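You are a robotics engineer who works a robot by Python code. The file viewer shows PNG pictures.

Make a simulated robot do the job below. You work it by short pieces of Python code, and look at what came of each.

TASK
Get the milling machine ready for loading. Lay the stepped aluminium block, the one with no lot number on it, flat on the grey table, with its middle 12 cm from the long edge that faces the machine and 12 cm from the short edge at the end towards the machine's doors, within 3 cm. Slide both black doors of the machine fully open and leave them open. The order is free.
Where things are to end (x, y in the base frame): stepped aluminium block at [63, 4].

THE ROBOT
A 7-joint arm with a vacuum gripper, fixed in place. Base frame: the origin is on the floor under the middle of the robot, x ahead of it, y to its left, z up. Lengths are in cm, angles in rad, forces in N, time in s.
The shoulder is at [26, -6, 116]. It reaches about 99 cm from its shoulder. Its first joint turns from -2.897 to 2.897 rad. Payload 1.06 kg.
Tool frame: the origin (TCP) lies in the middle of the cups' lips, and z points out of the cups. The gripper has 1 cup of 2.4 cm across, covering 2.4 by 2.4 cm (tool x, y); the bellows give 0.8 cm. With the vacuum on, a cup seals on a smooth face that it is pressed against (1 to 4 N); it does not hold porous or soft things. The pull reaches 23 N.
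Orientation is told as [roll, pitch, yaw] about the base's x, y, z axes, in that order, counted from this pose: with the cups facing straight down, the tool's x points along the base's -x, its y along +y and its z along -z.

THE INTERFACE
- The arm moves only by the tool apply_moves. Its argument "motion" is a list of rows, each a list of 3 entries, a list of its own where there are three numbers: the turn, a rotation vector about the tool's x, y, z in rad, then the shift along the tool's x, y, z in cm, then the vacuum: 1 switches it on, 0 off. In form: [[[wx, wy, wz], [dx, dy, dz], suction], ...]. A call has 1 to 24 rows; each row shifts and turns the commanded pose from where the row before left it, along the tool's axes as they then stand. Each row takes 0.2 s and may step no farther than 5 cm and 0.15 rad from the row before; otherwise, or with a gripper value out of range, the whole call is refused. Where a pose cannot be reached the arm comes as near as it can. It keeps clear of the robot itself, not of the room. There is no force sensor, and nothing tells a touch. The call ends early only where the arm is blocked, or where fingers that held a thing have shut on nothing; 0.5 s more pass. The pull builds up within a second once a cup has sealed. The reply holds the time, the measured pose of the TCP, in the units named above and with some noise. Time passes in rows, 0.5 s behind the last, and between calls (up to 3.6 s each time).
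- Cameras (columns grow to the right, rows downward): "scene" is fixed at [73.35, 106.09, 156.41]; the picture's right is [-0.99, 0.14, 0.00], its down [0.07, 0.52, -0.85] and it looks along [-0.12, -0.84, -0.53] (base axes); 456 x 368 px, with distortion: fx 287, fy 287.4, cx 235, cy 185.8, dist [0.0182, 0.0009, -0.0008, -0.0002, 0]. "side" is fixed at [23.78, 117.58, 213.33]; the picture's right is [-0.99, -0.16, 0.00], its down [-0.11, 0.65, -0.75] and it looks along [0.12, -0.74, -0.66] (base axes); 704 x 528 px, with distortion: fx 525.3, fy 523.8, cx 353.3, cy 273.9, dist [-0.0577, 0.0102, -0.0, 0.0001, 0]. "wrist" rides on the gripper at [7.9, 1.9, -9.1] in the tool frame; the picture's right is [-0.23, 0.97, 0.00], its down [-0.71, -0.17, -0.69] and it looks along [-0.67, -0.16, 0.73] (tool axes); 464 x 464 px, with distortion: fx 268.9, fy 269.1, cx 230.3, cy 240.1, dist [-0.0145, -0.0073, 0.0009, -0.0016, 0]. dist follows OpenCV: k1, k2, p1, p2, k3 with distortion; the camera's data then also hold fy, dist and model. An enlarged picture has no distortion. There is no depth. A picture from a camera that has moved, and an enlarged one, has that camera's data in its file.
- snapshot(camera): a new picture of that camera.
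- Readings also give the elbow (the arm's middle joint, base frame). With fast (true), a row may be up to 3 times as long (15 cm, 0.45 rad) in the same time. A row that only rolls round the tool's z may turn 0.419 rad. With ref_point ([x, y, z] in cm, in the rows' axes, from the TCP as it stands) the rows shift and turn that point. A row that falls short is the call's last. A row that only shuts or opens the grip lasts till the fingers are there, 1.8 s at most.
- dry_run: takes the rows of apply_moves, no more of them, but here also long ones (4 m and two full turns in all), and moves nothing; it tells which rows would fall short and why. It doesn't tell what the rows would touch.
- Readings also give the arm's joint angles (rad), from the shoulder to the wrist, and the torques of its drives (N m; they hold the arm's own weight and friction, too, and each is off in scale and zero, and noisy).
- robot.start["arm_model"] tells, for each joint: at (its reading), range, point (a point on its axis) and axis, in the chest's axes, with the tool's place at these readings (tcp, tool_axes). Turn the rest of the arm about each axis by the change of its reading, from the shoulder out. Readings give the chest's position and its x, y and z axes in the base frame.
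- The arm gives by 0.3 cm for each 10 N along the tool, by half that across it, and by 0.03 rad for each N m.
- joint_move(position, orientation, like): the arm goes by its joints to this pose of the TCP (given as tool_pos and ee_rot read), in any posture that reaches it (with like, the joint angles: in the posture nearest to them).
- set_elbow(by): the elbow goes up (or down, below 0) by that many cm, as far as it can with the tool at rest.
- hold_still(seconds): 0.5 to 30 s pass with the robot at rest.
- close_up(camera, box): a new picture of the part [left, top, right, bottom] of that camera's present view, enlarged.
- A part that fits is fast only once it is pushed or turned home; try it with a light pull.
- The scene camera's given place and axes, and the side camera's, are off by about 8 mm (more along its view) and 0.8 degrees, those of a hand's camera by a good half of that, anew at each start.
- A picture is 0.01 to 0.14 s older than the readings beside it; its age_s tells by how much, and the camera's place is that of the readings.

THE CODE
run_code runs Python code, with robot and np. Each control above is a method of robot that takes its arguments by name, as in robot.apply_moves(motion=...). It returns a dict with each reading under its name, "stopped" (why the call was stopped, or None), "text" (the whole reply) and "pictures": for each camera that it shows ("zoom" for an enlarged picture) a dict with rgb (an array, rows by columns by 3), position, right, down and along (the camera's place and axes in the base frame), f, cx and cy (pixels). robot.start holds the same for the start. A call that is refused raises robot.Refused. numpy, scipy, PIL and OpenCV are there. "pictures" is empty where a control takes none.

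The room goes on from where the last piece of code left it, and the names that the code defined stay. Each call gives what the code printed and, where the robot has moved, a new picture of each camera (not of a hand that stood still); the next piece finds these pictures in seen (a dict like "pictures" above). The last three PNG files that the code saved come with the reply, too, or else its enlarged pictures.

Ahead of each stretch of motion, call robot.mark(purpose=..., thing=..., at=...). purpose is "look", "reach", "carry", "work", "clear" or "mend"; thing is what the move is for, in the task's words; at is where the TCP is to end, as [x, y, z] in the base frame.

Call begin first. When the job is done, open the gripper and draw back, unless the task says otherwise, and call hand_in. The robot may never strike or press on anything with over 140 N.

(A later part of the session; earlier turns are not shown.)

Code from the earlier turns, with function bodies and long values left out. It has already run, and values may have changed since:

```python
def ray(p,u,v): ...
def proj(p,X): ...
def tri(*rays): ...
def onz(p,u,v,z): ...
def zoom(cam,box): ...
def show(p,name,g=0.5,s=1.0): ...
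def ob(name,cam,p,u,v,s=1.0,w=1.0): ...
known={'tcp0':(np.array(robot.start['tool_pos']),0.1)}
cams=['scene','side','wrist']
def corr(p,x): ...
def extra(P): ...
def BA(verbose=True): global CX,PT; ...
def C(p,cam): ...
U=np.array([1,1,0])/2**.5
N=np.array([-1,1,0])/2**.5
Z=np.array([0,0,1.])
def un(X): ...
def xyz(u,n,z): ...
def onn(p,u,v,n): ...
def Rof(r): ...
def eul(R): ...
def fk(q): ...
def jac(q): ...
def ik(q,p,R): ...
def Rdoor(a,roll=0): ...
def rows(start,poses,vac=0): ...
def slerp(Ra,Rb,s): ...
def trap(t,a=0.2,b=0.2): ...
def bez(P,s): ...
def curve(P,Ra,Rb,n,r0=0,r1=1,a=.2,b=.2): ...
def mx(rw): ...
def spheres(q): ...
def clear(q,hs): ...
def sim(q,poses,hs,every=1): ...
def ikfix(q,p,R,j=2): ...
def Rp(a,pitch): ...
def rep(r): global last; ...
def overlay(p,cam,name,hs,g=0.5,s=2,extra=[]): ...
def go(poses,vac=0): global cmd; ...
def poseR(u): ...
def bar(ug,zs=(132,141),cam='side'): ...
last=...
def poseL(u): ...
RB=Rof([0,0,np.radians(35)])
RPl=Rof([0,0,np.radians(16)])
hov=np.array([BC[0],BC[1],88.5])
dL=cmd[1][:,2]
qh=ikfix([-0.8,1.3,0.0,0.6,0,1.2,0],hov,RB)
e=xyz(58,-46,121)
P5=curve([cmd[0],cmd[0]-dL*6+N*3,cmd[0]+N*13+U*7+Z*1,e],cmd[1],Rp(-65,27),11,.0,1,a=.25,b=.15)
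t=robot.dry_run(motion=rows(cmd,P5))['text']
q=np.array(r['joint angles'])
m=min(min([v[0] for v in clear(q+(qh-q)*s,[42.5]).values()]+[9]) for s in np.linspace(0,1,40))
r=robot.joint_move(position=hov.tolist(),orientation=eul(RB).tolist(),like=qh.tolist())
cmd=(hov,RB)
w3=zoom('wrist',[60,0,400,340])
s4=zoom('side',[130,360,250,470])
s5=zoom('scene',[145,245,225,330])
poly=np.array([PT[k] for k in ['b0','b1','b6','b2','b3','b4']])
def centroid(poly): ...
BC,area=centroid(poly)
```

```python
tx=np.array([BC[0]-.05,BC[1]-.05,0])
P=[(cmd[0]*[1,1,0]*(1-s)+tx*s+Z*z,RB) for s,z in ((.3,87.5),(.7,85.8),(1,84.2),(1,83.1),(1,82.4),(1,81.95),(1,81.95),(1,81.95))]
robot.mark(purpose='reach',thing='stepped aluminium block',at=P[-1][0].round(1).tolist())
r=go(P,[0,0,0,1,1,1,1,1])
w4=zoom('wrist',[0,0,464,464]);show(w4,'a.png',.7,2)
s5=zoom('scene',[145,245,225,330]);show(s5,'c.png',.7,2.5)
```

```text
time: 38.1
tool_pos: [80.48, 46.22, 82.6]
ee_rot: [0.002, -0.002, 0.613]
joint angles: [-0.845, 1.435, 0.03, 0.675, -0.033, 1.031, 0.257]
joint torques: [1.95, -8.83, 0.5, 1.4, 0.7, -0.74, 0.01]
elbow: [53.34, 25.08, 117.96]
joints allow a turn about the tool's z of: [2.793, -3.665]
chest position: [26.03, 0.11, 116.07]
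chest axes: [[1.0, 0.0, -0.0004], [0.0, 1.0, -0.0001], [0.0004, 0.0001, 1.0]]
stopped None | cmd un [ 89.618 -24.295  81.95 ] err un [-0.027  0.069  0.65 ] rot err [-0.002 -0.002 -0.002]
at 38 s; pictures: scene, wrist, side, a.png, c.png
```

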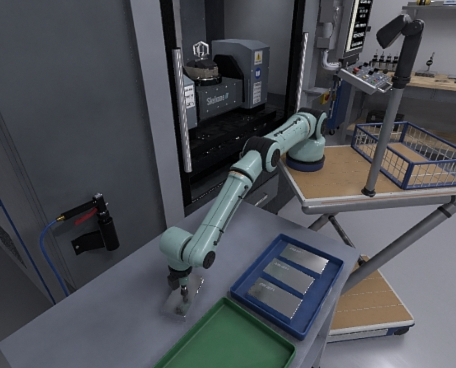

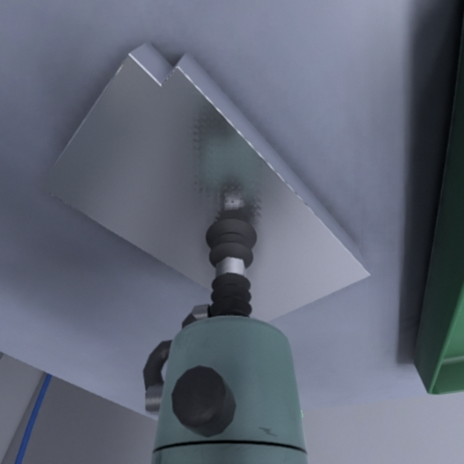

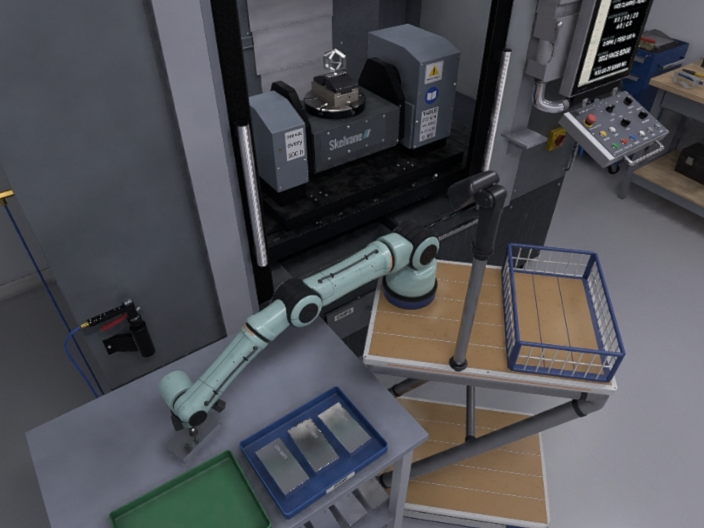

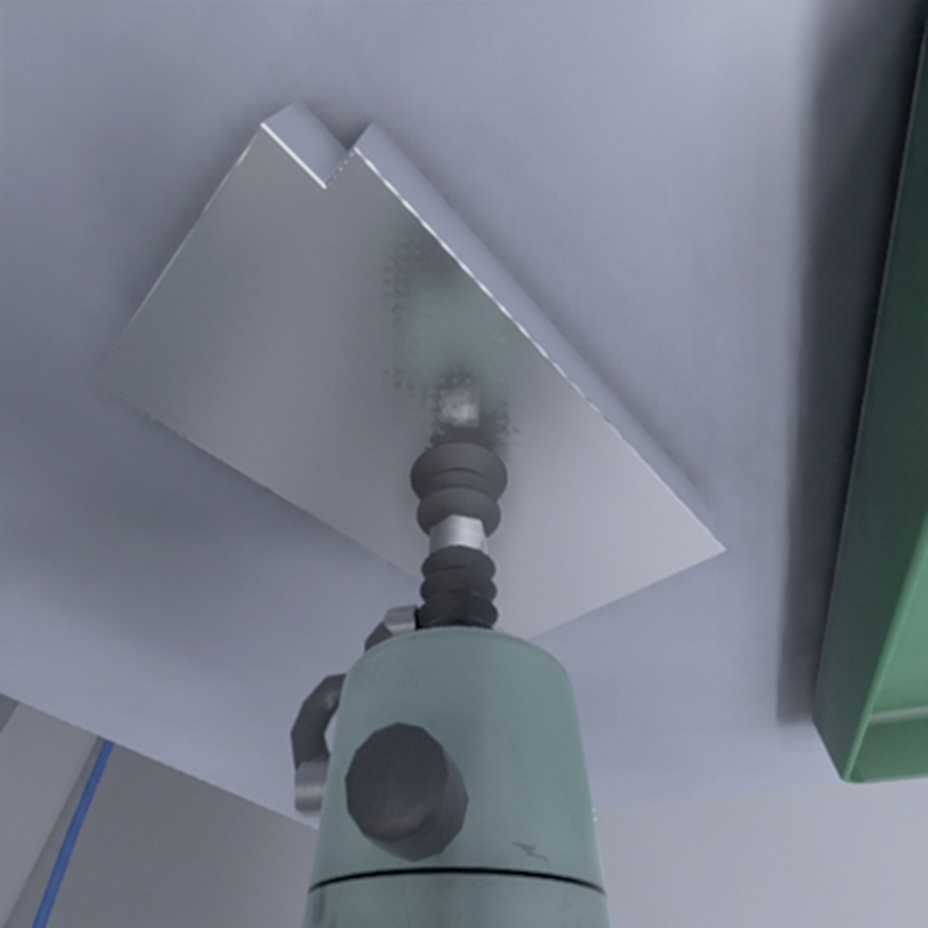

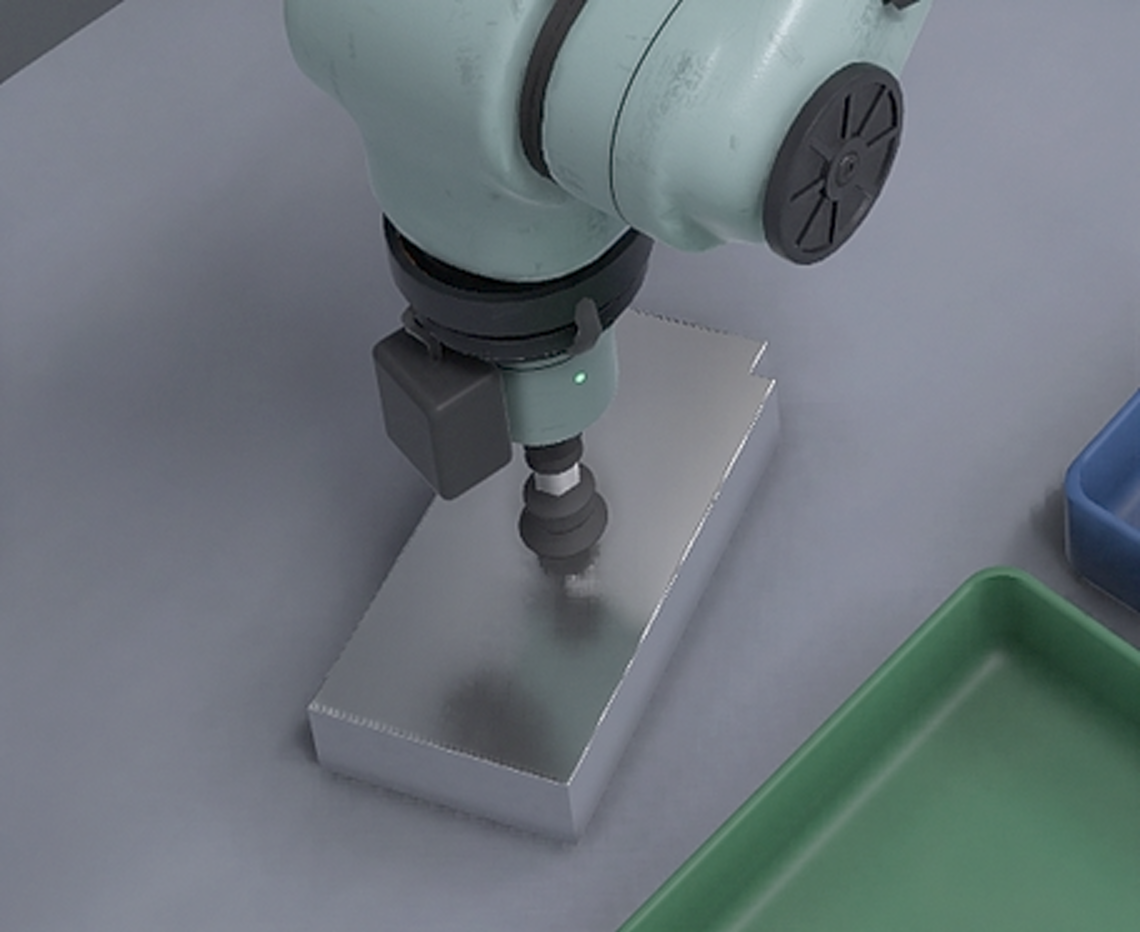

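```python
pl=np.array([62.95,4.03,82.6])
robot.mark(purpose='carry',thing='stepped aluminium block',at=pl.round(1).tolist())
b0_=cmd[0]*[1,1,0];dv=(pl-cmd[0])*[1,1,0];dv/=np.linalg.norm(dv)
P=[(b0_+dv*s+Z*z,RB) for s,z in ((0,82.5),(0,83.2),(0.1,84.2),(.5,85.4),(1.1,86.3),(1.5,86.7))]
r=go(P,1)
w5=zoom('wrist',[0,0,464,464]);show(w5,'a.png',.7,2)
s5=zoom('scene',[145,245,225,330]);show(s5,'c.png',.7,2.5)
P6=curve([cmd[0],cmd[0]+dv*8+Z*1.5,pl+Z*7-dv*2,pl+Z*1.8],RB,RPl,22,.05,.9,a=.3,b=.35)
print(mx(rows(cmd,P6)));q=sim(last['joint angles'],P6+[(pl,RPl)],[42.5],2);print(robot.dry_run(motion=rows(cmd,P6+[(pl,RPl)],1))['text'])
```

```text
time: 39.7
tool_pos: [79.98, 44.74, 86.69]
ee_rot: [0.002, 0.002, 0.613]
joint angles: [-0.845, 1.3, 0.005, 0.848, -0.005, 0.995, 0.237]
joint torques: [0.24, -21.69, 0.82, -3.33, 0.26, 0.13, 0.02]
elbow: [53.08, 24.41, 123.2]
joints allow a turn about the tool's z of: [2.967, -3.665]
chest position: [25.99, 0.09, 115.9]
chest axes: [[1.0, 0.0, -0.001], [0.0, 1.0, -0.0005], [0.001, 0.0005, 1.0]]
stopped None | cmd un [ 88.23  -24.865  86.7  ] err un [-0.04  -0.053 -0.01 ] rot err [-0.002  0.002 -0.002]
(np.float64(0.02086), np.float64(3.0349568596604466))
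0 [ 88.  -25.   86.7] [-0.85  1.3   0.    0.86 -0.    0.99  0.24] {}
2 [ 86.3 -25.6  87. ] [-0.85  1.24 -0.02  0.98  0.02  0.93  0.23] {}
4 [ 83.  -27.   87.4] [-0.85  1.15 -0.05  1.17  0.06  0.82  0.23] {}
6 [ 77.9 -29.1  87.8] [-0.84  1.05 -0.08  1.4   0.1   0.69  0.2 ] {}
8 [ 72.3 -31.4  88. ] [-0.82  0.96 -0.1   1.61  0.15  0.57  0.16] {}
10 [ 66.7 -33.7  88.1] [-0.78  0.89 -0.11  1.79  0.18  0.46  0.12] {}
12 [ 61.1 -36.   87.9] [-0.73  0.84 -0.1   1.95  0.22  0.36  0.06] {}
14 [ 55.6 -38.3  87.5] [-0.65  0.81 -0.09  2.09  0.25  0.25 -0.  ] {}
16 [ 51.2 -40.1  86.7] [-0.56  0.8  -0.06  2.18  0.27  0.17 -0.05] {}
18 [ 48.5 -41.2  85.6] [-0.49  0.82 -0.04  2.23  0.28  0.1  -0.09] {}
20 [ 47.4 -41.6  84.6] [-0.46  0.84 -0.02  2.24  0.27  0.06 -0.1 ] {}
22 [ 47.4 -41.7  82.6] [-0.45  0.89 -0.01  2.22  0.27  0.03 -0.11] {}
every row is in reach
at 40 s; pictures: scene, wrist, side, a.png, c.png
```

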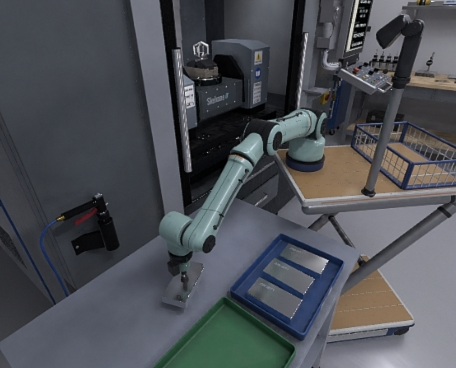

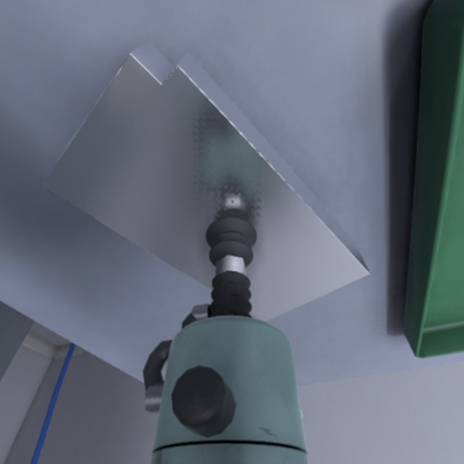

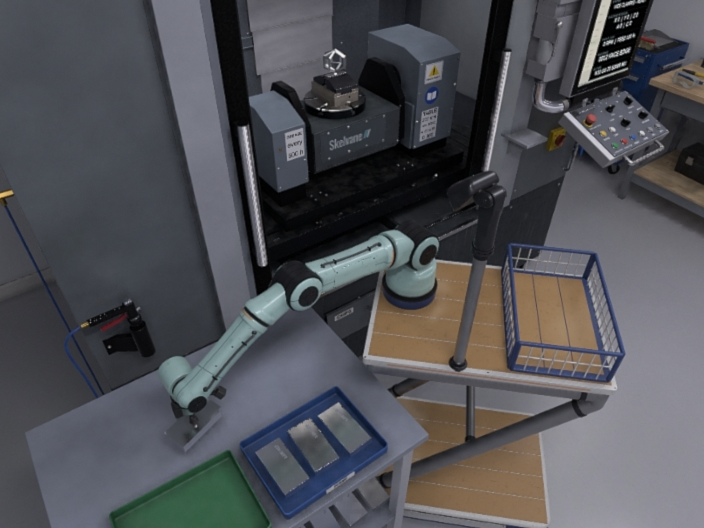

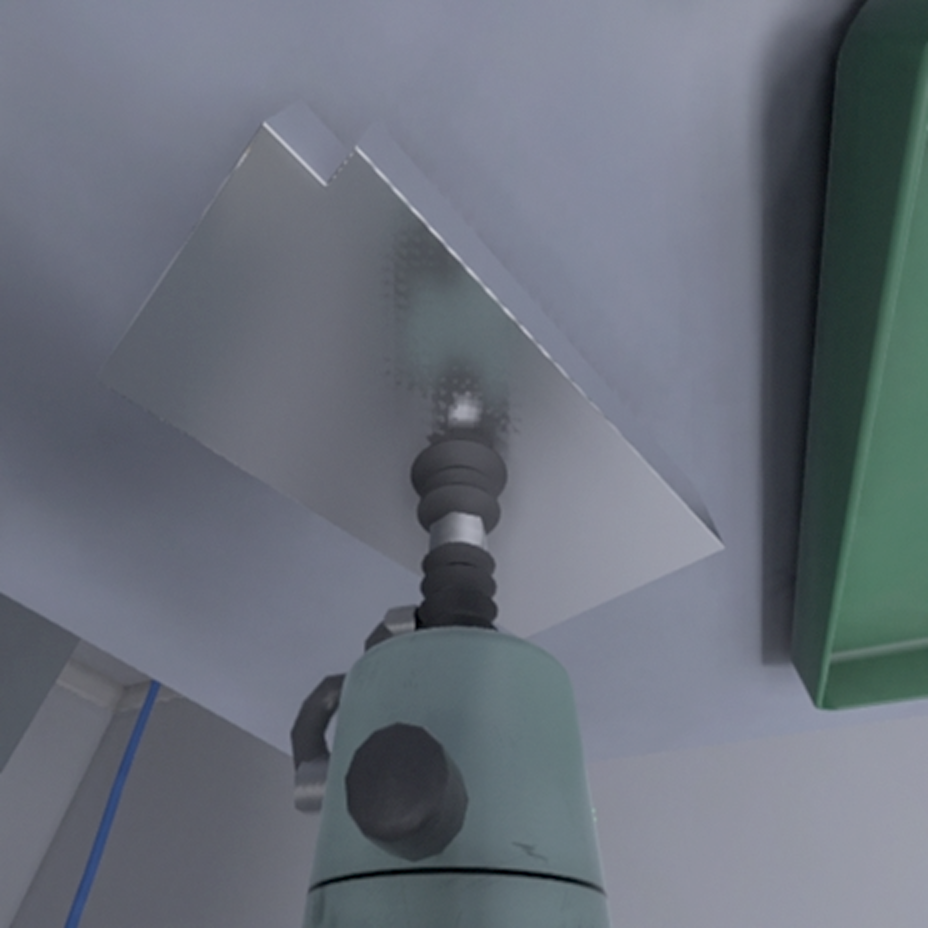

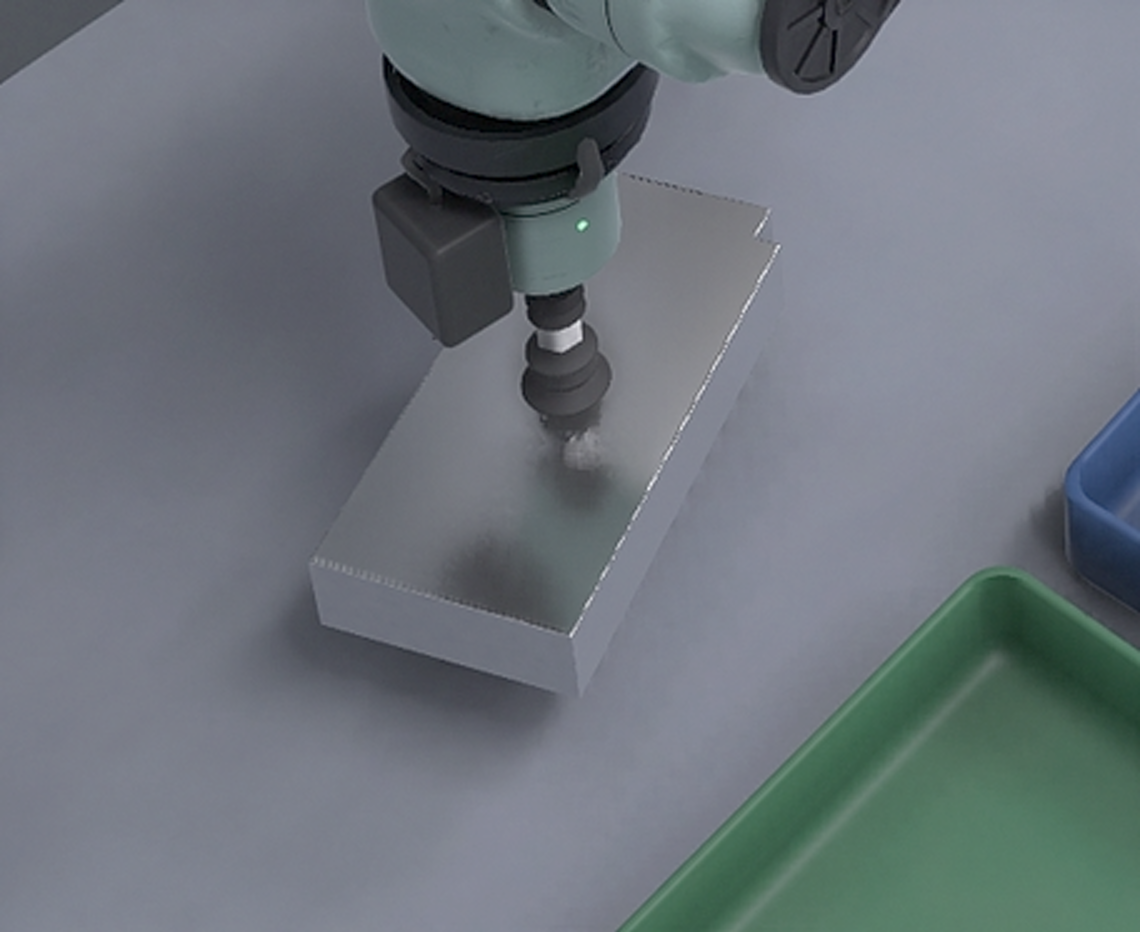

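```python
P6=curve([cmd[0],cmd[0]+dv*8+Z*1.5,pl+Z*7-dv*2,pl+Z*1.4],RB,RPl,20,.05,.9,a=.3,b=.3)
P6+=[(pl+Z*z,RPl) for z in (.9,.45,.1,-.2)]
print(mx(rows(cmd,P6)))
r=go(P6,1)
w6=zoom('wrist',[0,0,464,464]);show(w6,'a.png',.7,2)
s6=zoom('side',[240,280,380,400]);show(s6,'b.png',.7,1.5)
s7=zoom('scene',[185,170,275,250]);show(s7,'c.png',.7,2.5)
```

```text
(np.float64(0.02295), np.float64(3.2278360382770375))
time: 44.7
tool_pos: [62.8, 4.13, 82.7]
ee_rot: [-0.003, 0.0, 0.278]
joint angles: [-0.456, 0.887, -0.016, 2.227, 0.276, 0.028, -0.11]
joint torques: [-0.73, -13.15, 1.76, -0.12, 0.23, 0.15, 0.07]
elbow: [57.08, 9.09, 139.2]
joints allow a turn about the tool's z of: [4.189, -4.538]
chest position: [25.97, 0.04, 115.91]
chest axes: [[1.0, 0.0, -0.0008], [0.0, 1.0, -0.0001], [0.0008, 0.0001, 1.0]]
stopped None | cmd un [ 47.362 -41.663  82.4  ] err un [-0.035  0.177  0.3  ] rot err [0.003 0.    0.001]
at 45 s; pictures: scene, wrist, side, a.png, b.png, c.png
```

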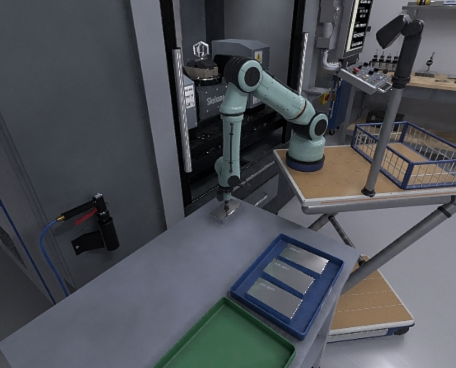

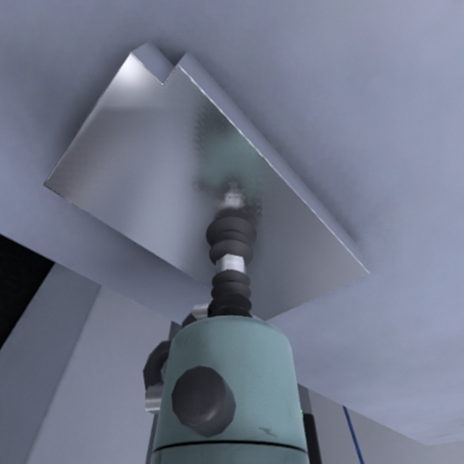

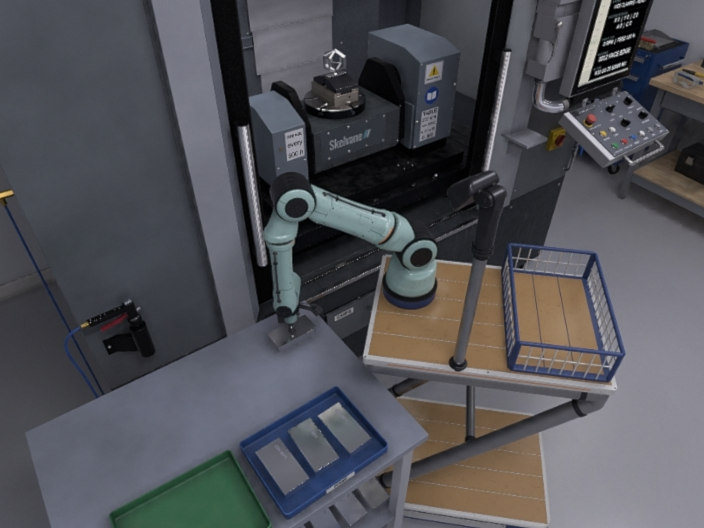

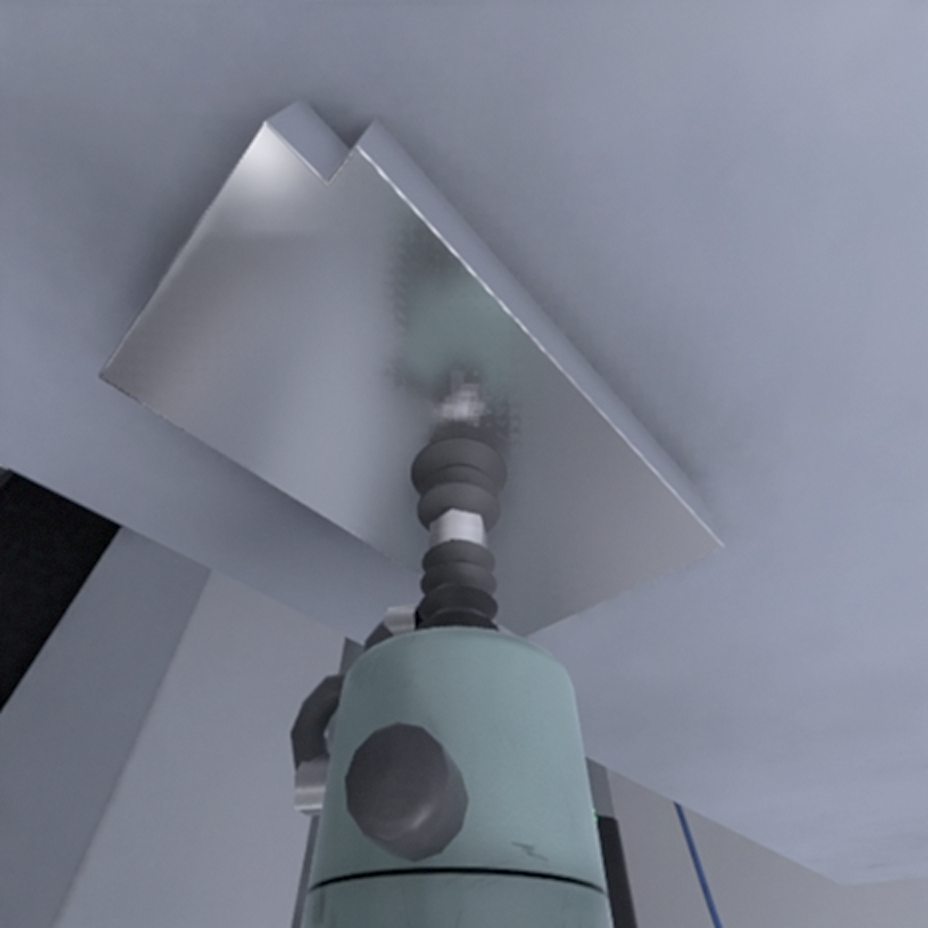

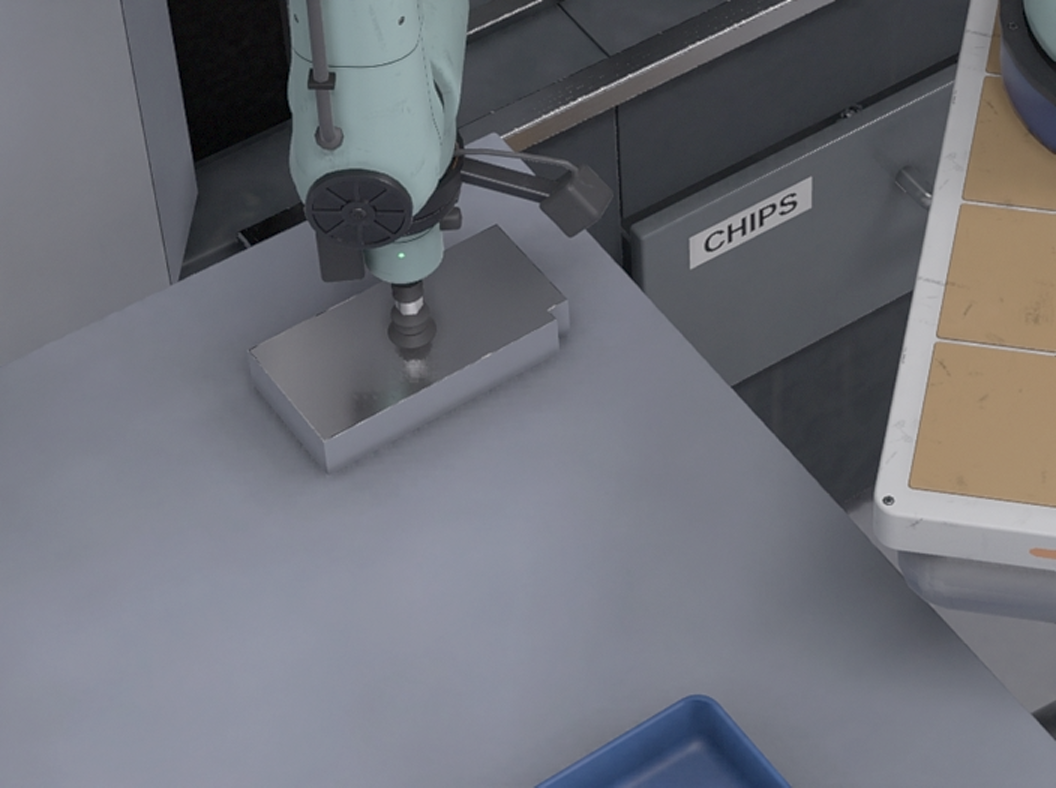

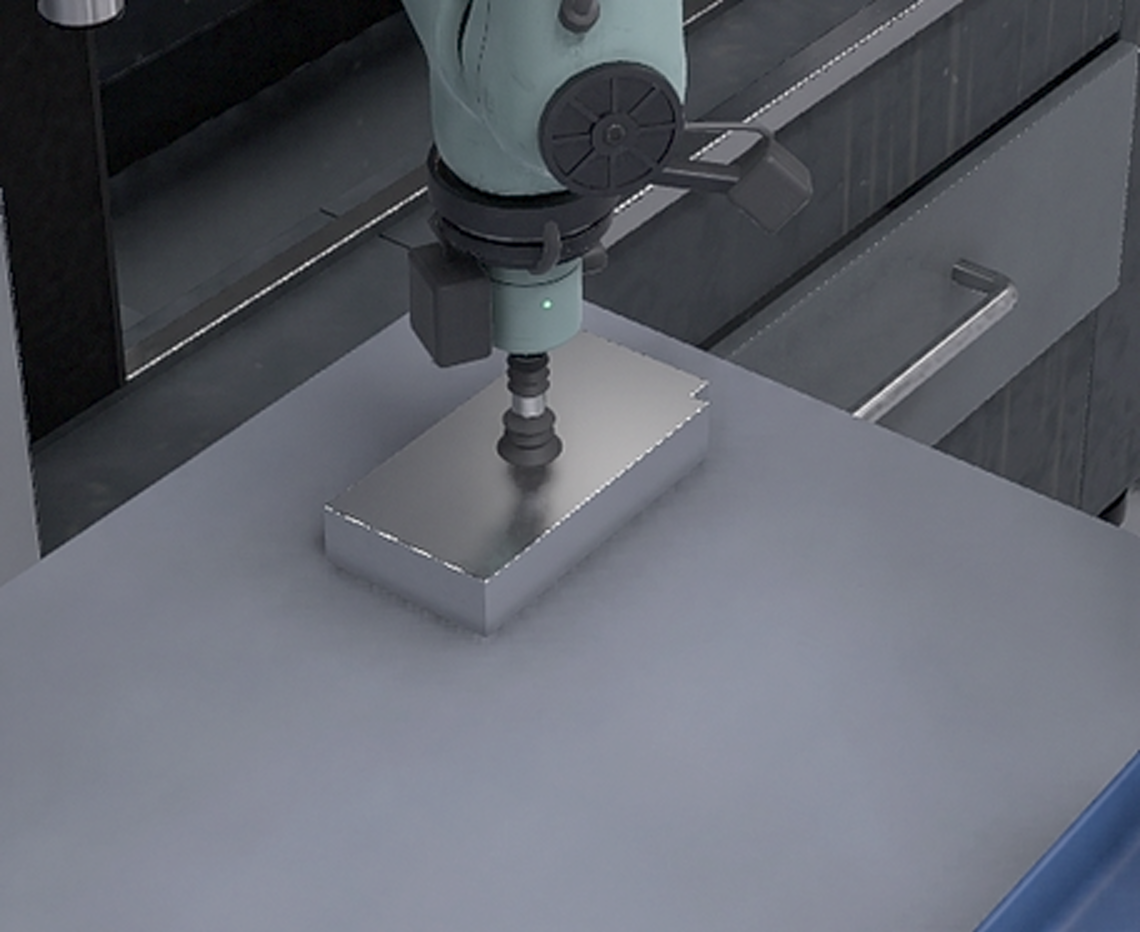

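```python
p0=cmd[0]
P=[(p0,RPl)]*4+[(p0+Z*z,RPl) for z in (.6,1.6,3.5,6.5,10,13.5,16.5,18.5,19.5)]
q=sim(last['joint angles'],P,[42.5],3);print(robot.dry_run(motion=rows(cmd,P))['text'])
robot.mark(purpose='clear',thing='stepped aluminium block',at=P[-1][0].round(1).tolist())
r=go(P,0)
print('left',bar(42.3),'right',bar(-71.4))
w6=zoom('wrist',[0,0,464,464]);show(w6,'a.png',.7,2)
s6=zoom('side',[240,280,380,400]);overlay(s6,'side','b.png',[],.7,1.5,[[63,4,82.55]])
s7=zoom('scene',[185,170,275,250]);overlay(s7,'scene','c.png',[],.7,2.5,[[63,4,82.55]])
```

```text
0 [ 47.4 -41.7  82.4] [-0.45  0.9  -0.01  2.22  0.27  0.02 -0.11] {}
3 [ 47.4 -41.7  82.4] [-0.45  0.9  -0.01  2.22  0.27  0.02 -0.11] {}
6 [ 47.4 -41.7  85.9] [-0.47  0.8  -0.03  2.25  0.27  0.09 -0.11] {}
9 [ 47.4 -41.7  95.9] [-0.56  0.54 -0.14  2.3   0.24  0.31 -0.06] {}
12 [ 47.4 -41.7 101.9] [-0.63  0.39 -0.21  2.3   0.18  0.46 -0.01] {}
every row is in reach
time: 48.3
tool_pos: [63.08, 3.97, 101.84]
ee_rot: [-0.003, 0.002, 0.278]
joint angles: [-0.627, 0.387, -0.211, 2.304, 0.169, 0.464, -0.002]
joint torques: [0.07, -16.14, -0.91, -5.15, -0.33, 0.07, 0.02]
elbow: [41.95, 4.46, 152.75]
joints allow a turn about the tool's z of: [4.014, -4.189]
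chest position: [25.99, 0.04, 115.9]
chest axes: [[1.0, 0.0, -0.001], [0.0, 1.0, -0.0001], [0.001, 0.0001, 1.0]]
stopped None | cmd un [ 47.362 -41.663 101.9  ] err un [ 0.049 -0.134 -0.06 ] rot err [0.003 0.002 0.001]
left (np.float64(40.65), np.float64(44.0)) right (np.float64(-75.4), np.float64(-70.1))
at 48 s; pictures: scene, wrist, side, a.png, b.png, c.png
```

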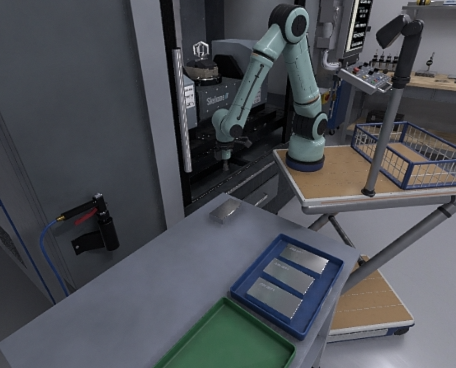

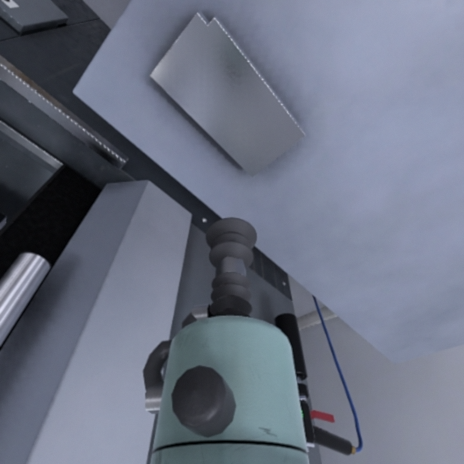

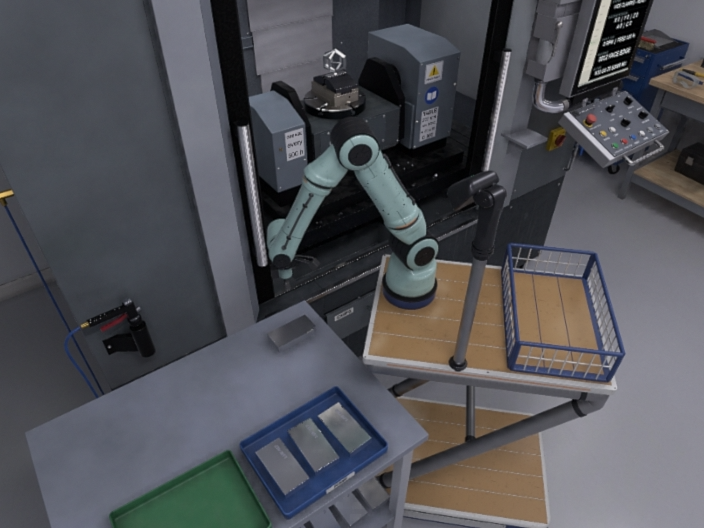

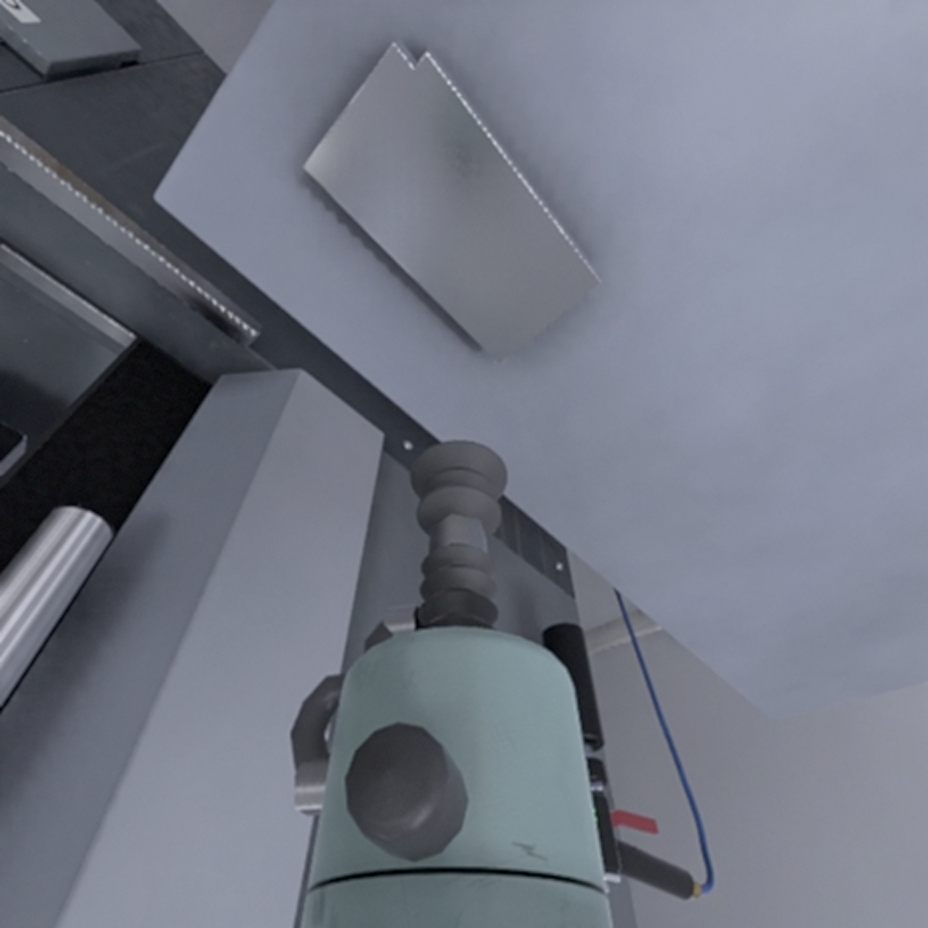

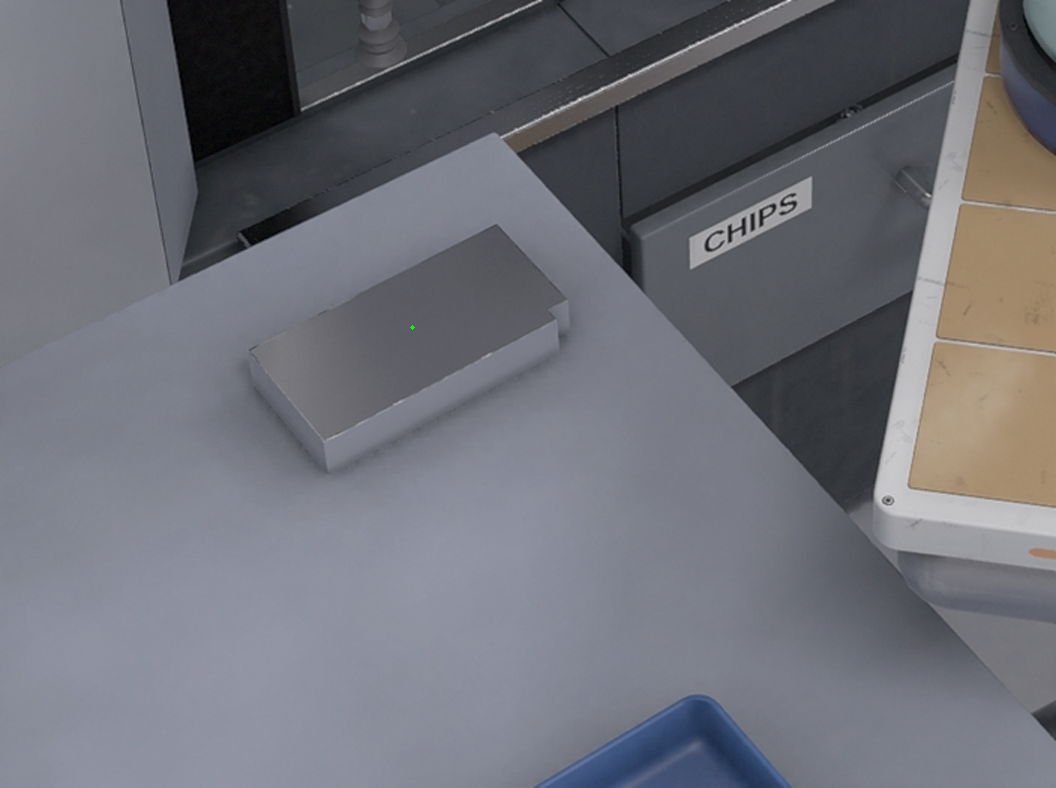

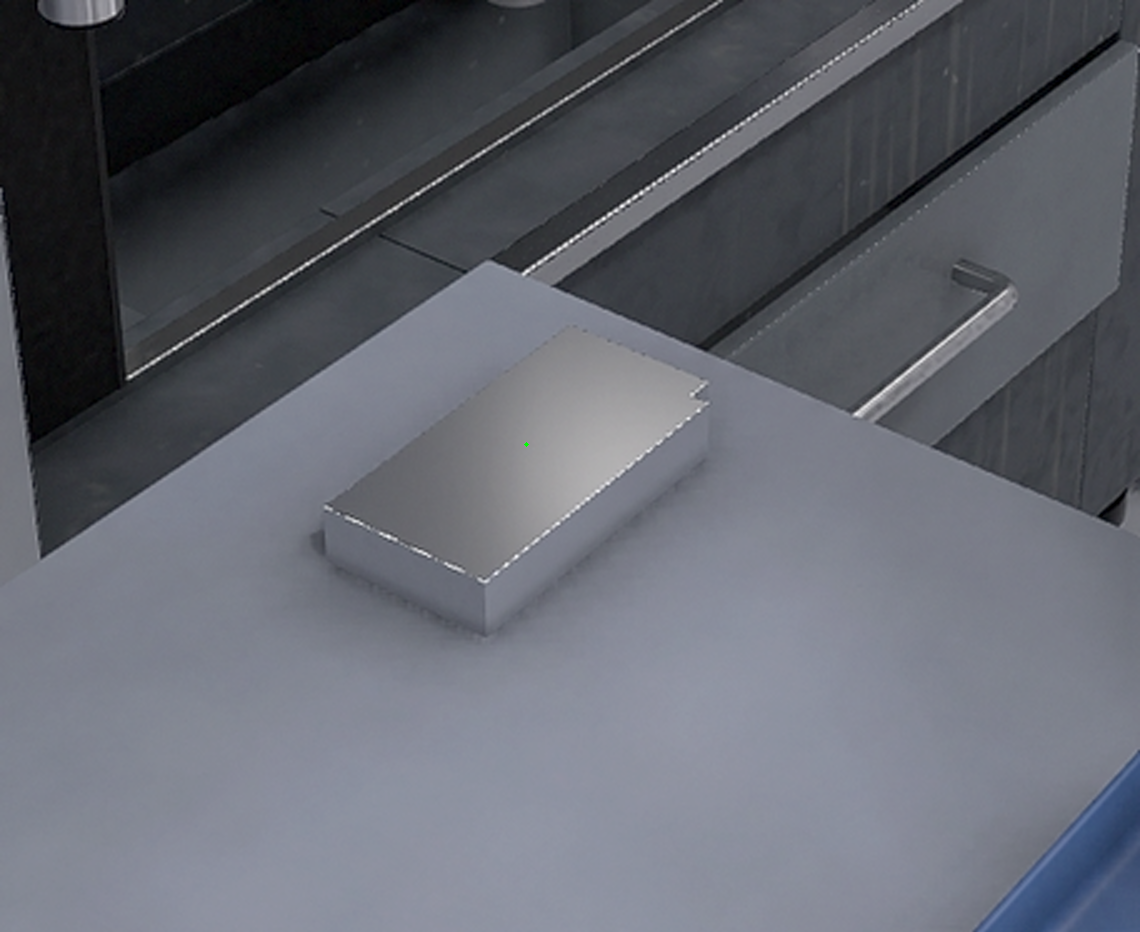

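```python
def t2(a,b): return tri(ray(C(s6,'side'),a[0]/1.5,a[1]/1.5),ray(C(s7,'scene'),b[0]/2.5,b[1]/2.5))[0]
c_=(t2((497,225),(573,324))+t2((325,440),(485,581)))/2;t_=t2((495,132),(490,260))
print('block middle',c_,'from edges',un(c_-t_))
print('left travel',np.mean(bar(42.3))-un(PT['hL'])[0],'right travel',un(PT['hR'])[0]-(bar(-71.4)[1]-1.3))
```

```text
block middle [62.827  4.266 82.637] from edges [12.134 12.059  2.557]
left travel 51.7941709664721 right travel 52.05460528410495
at 48 s; pictures: 122_zoom.png, 123_zoom.png
```

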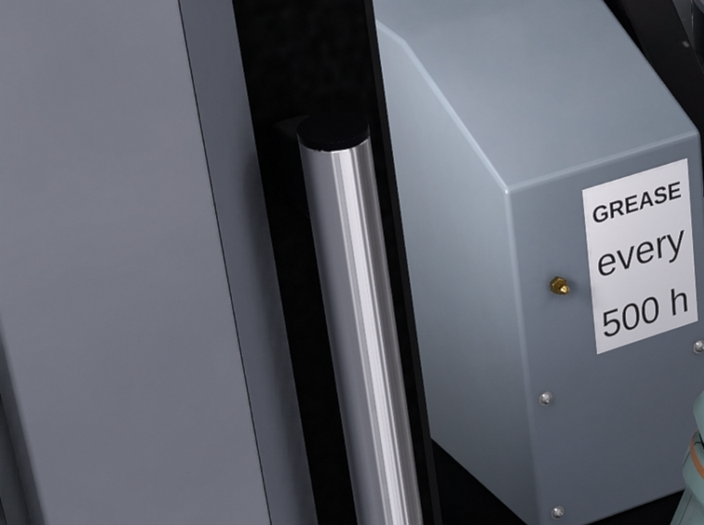

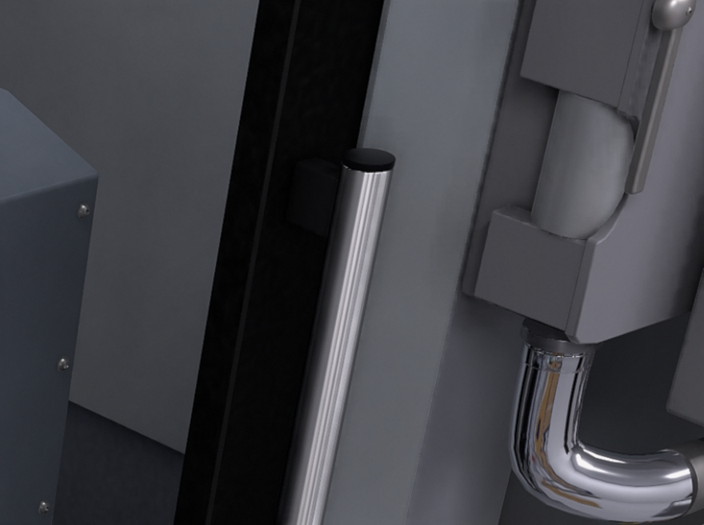

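Request:
hand_in()

```text
Handed in.
```

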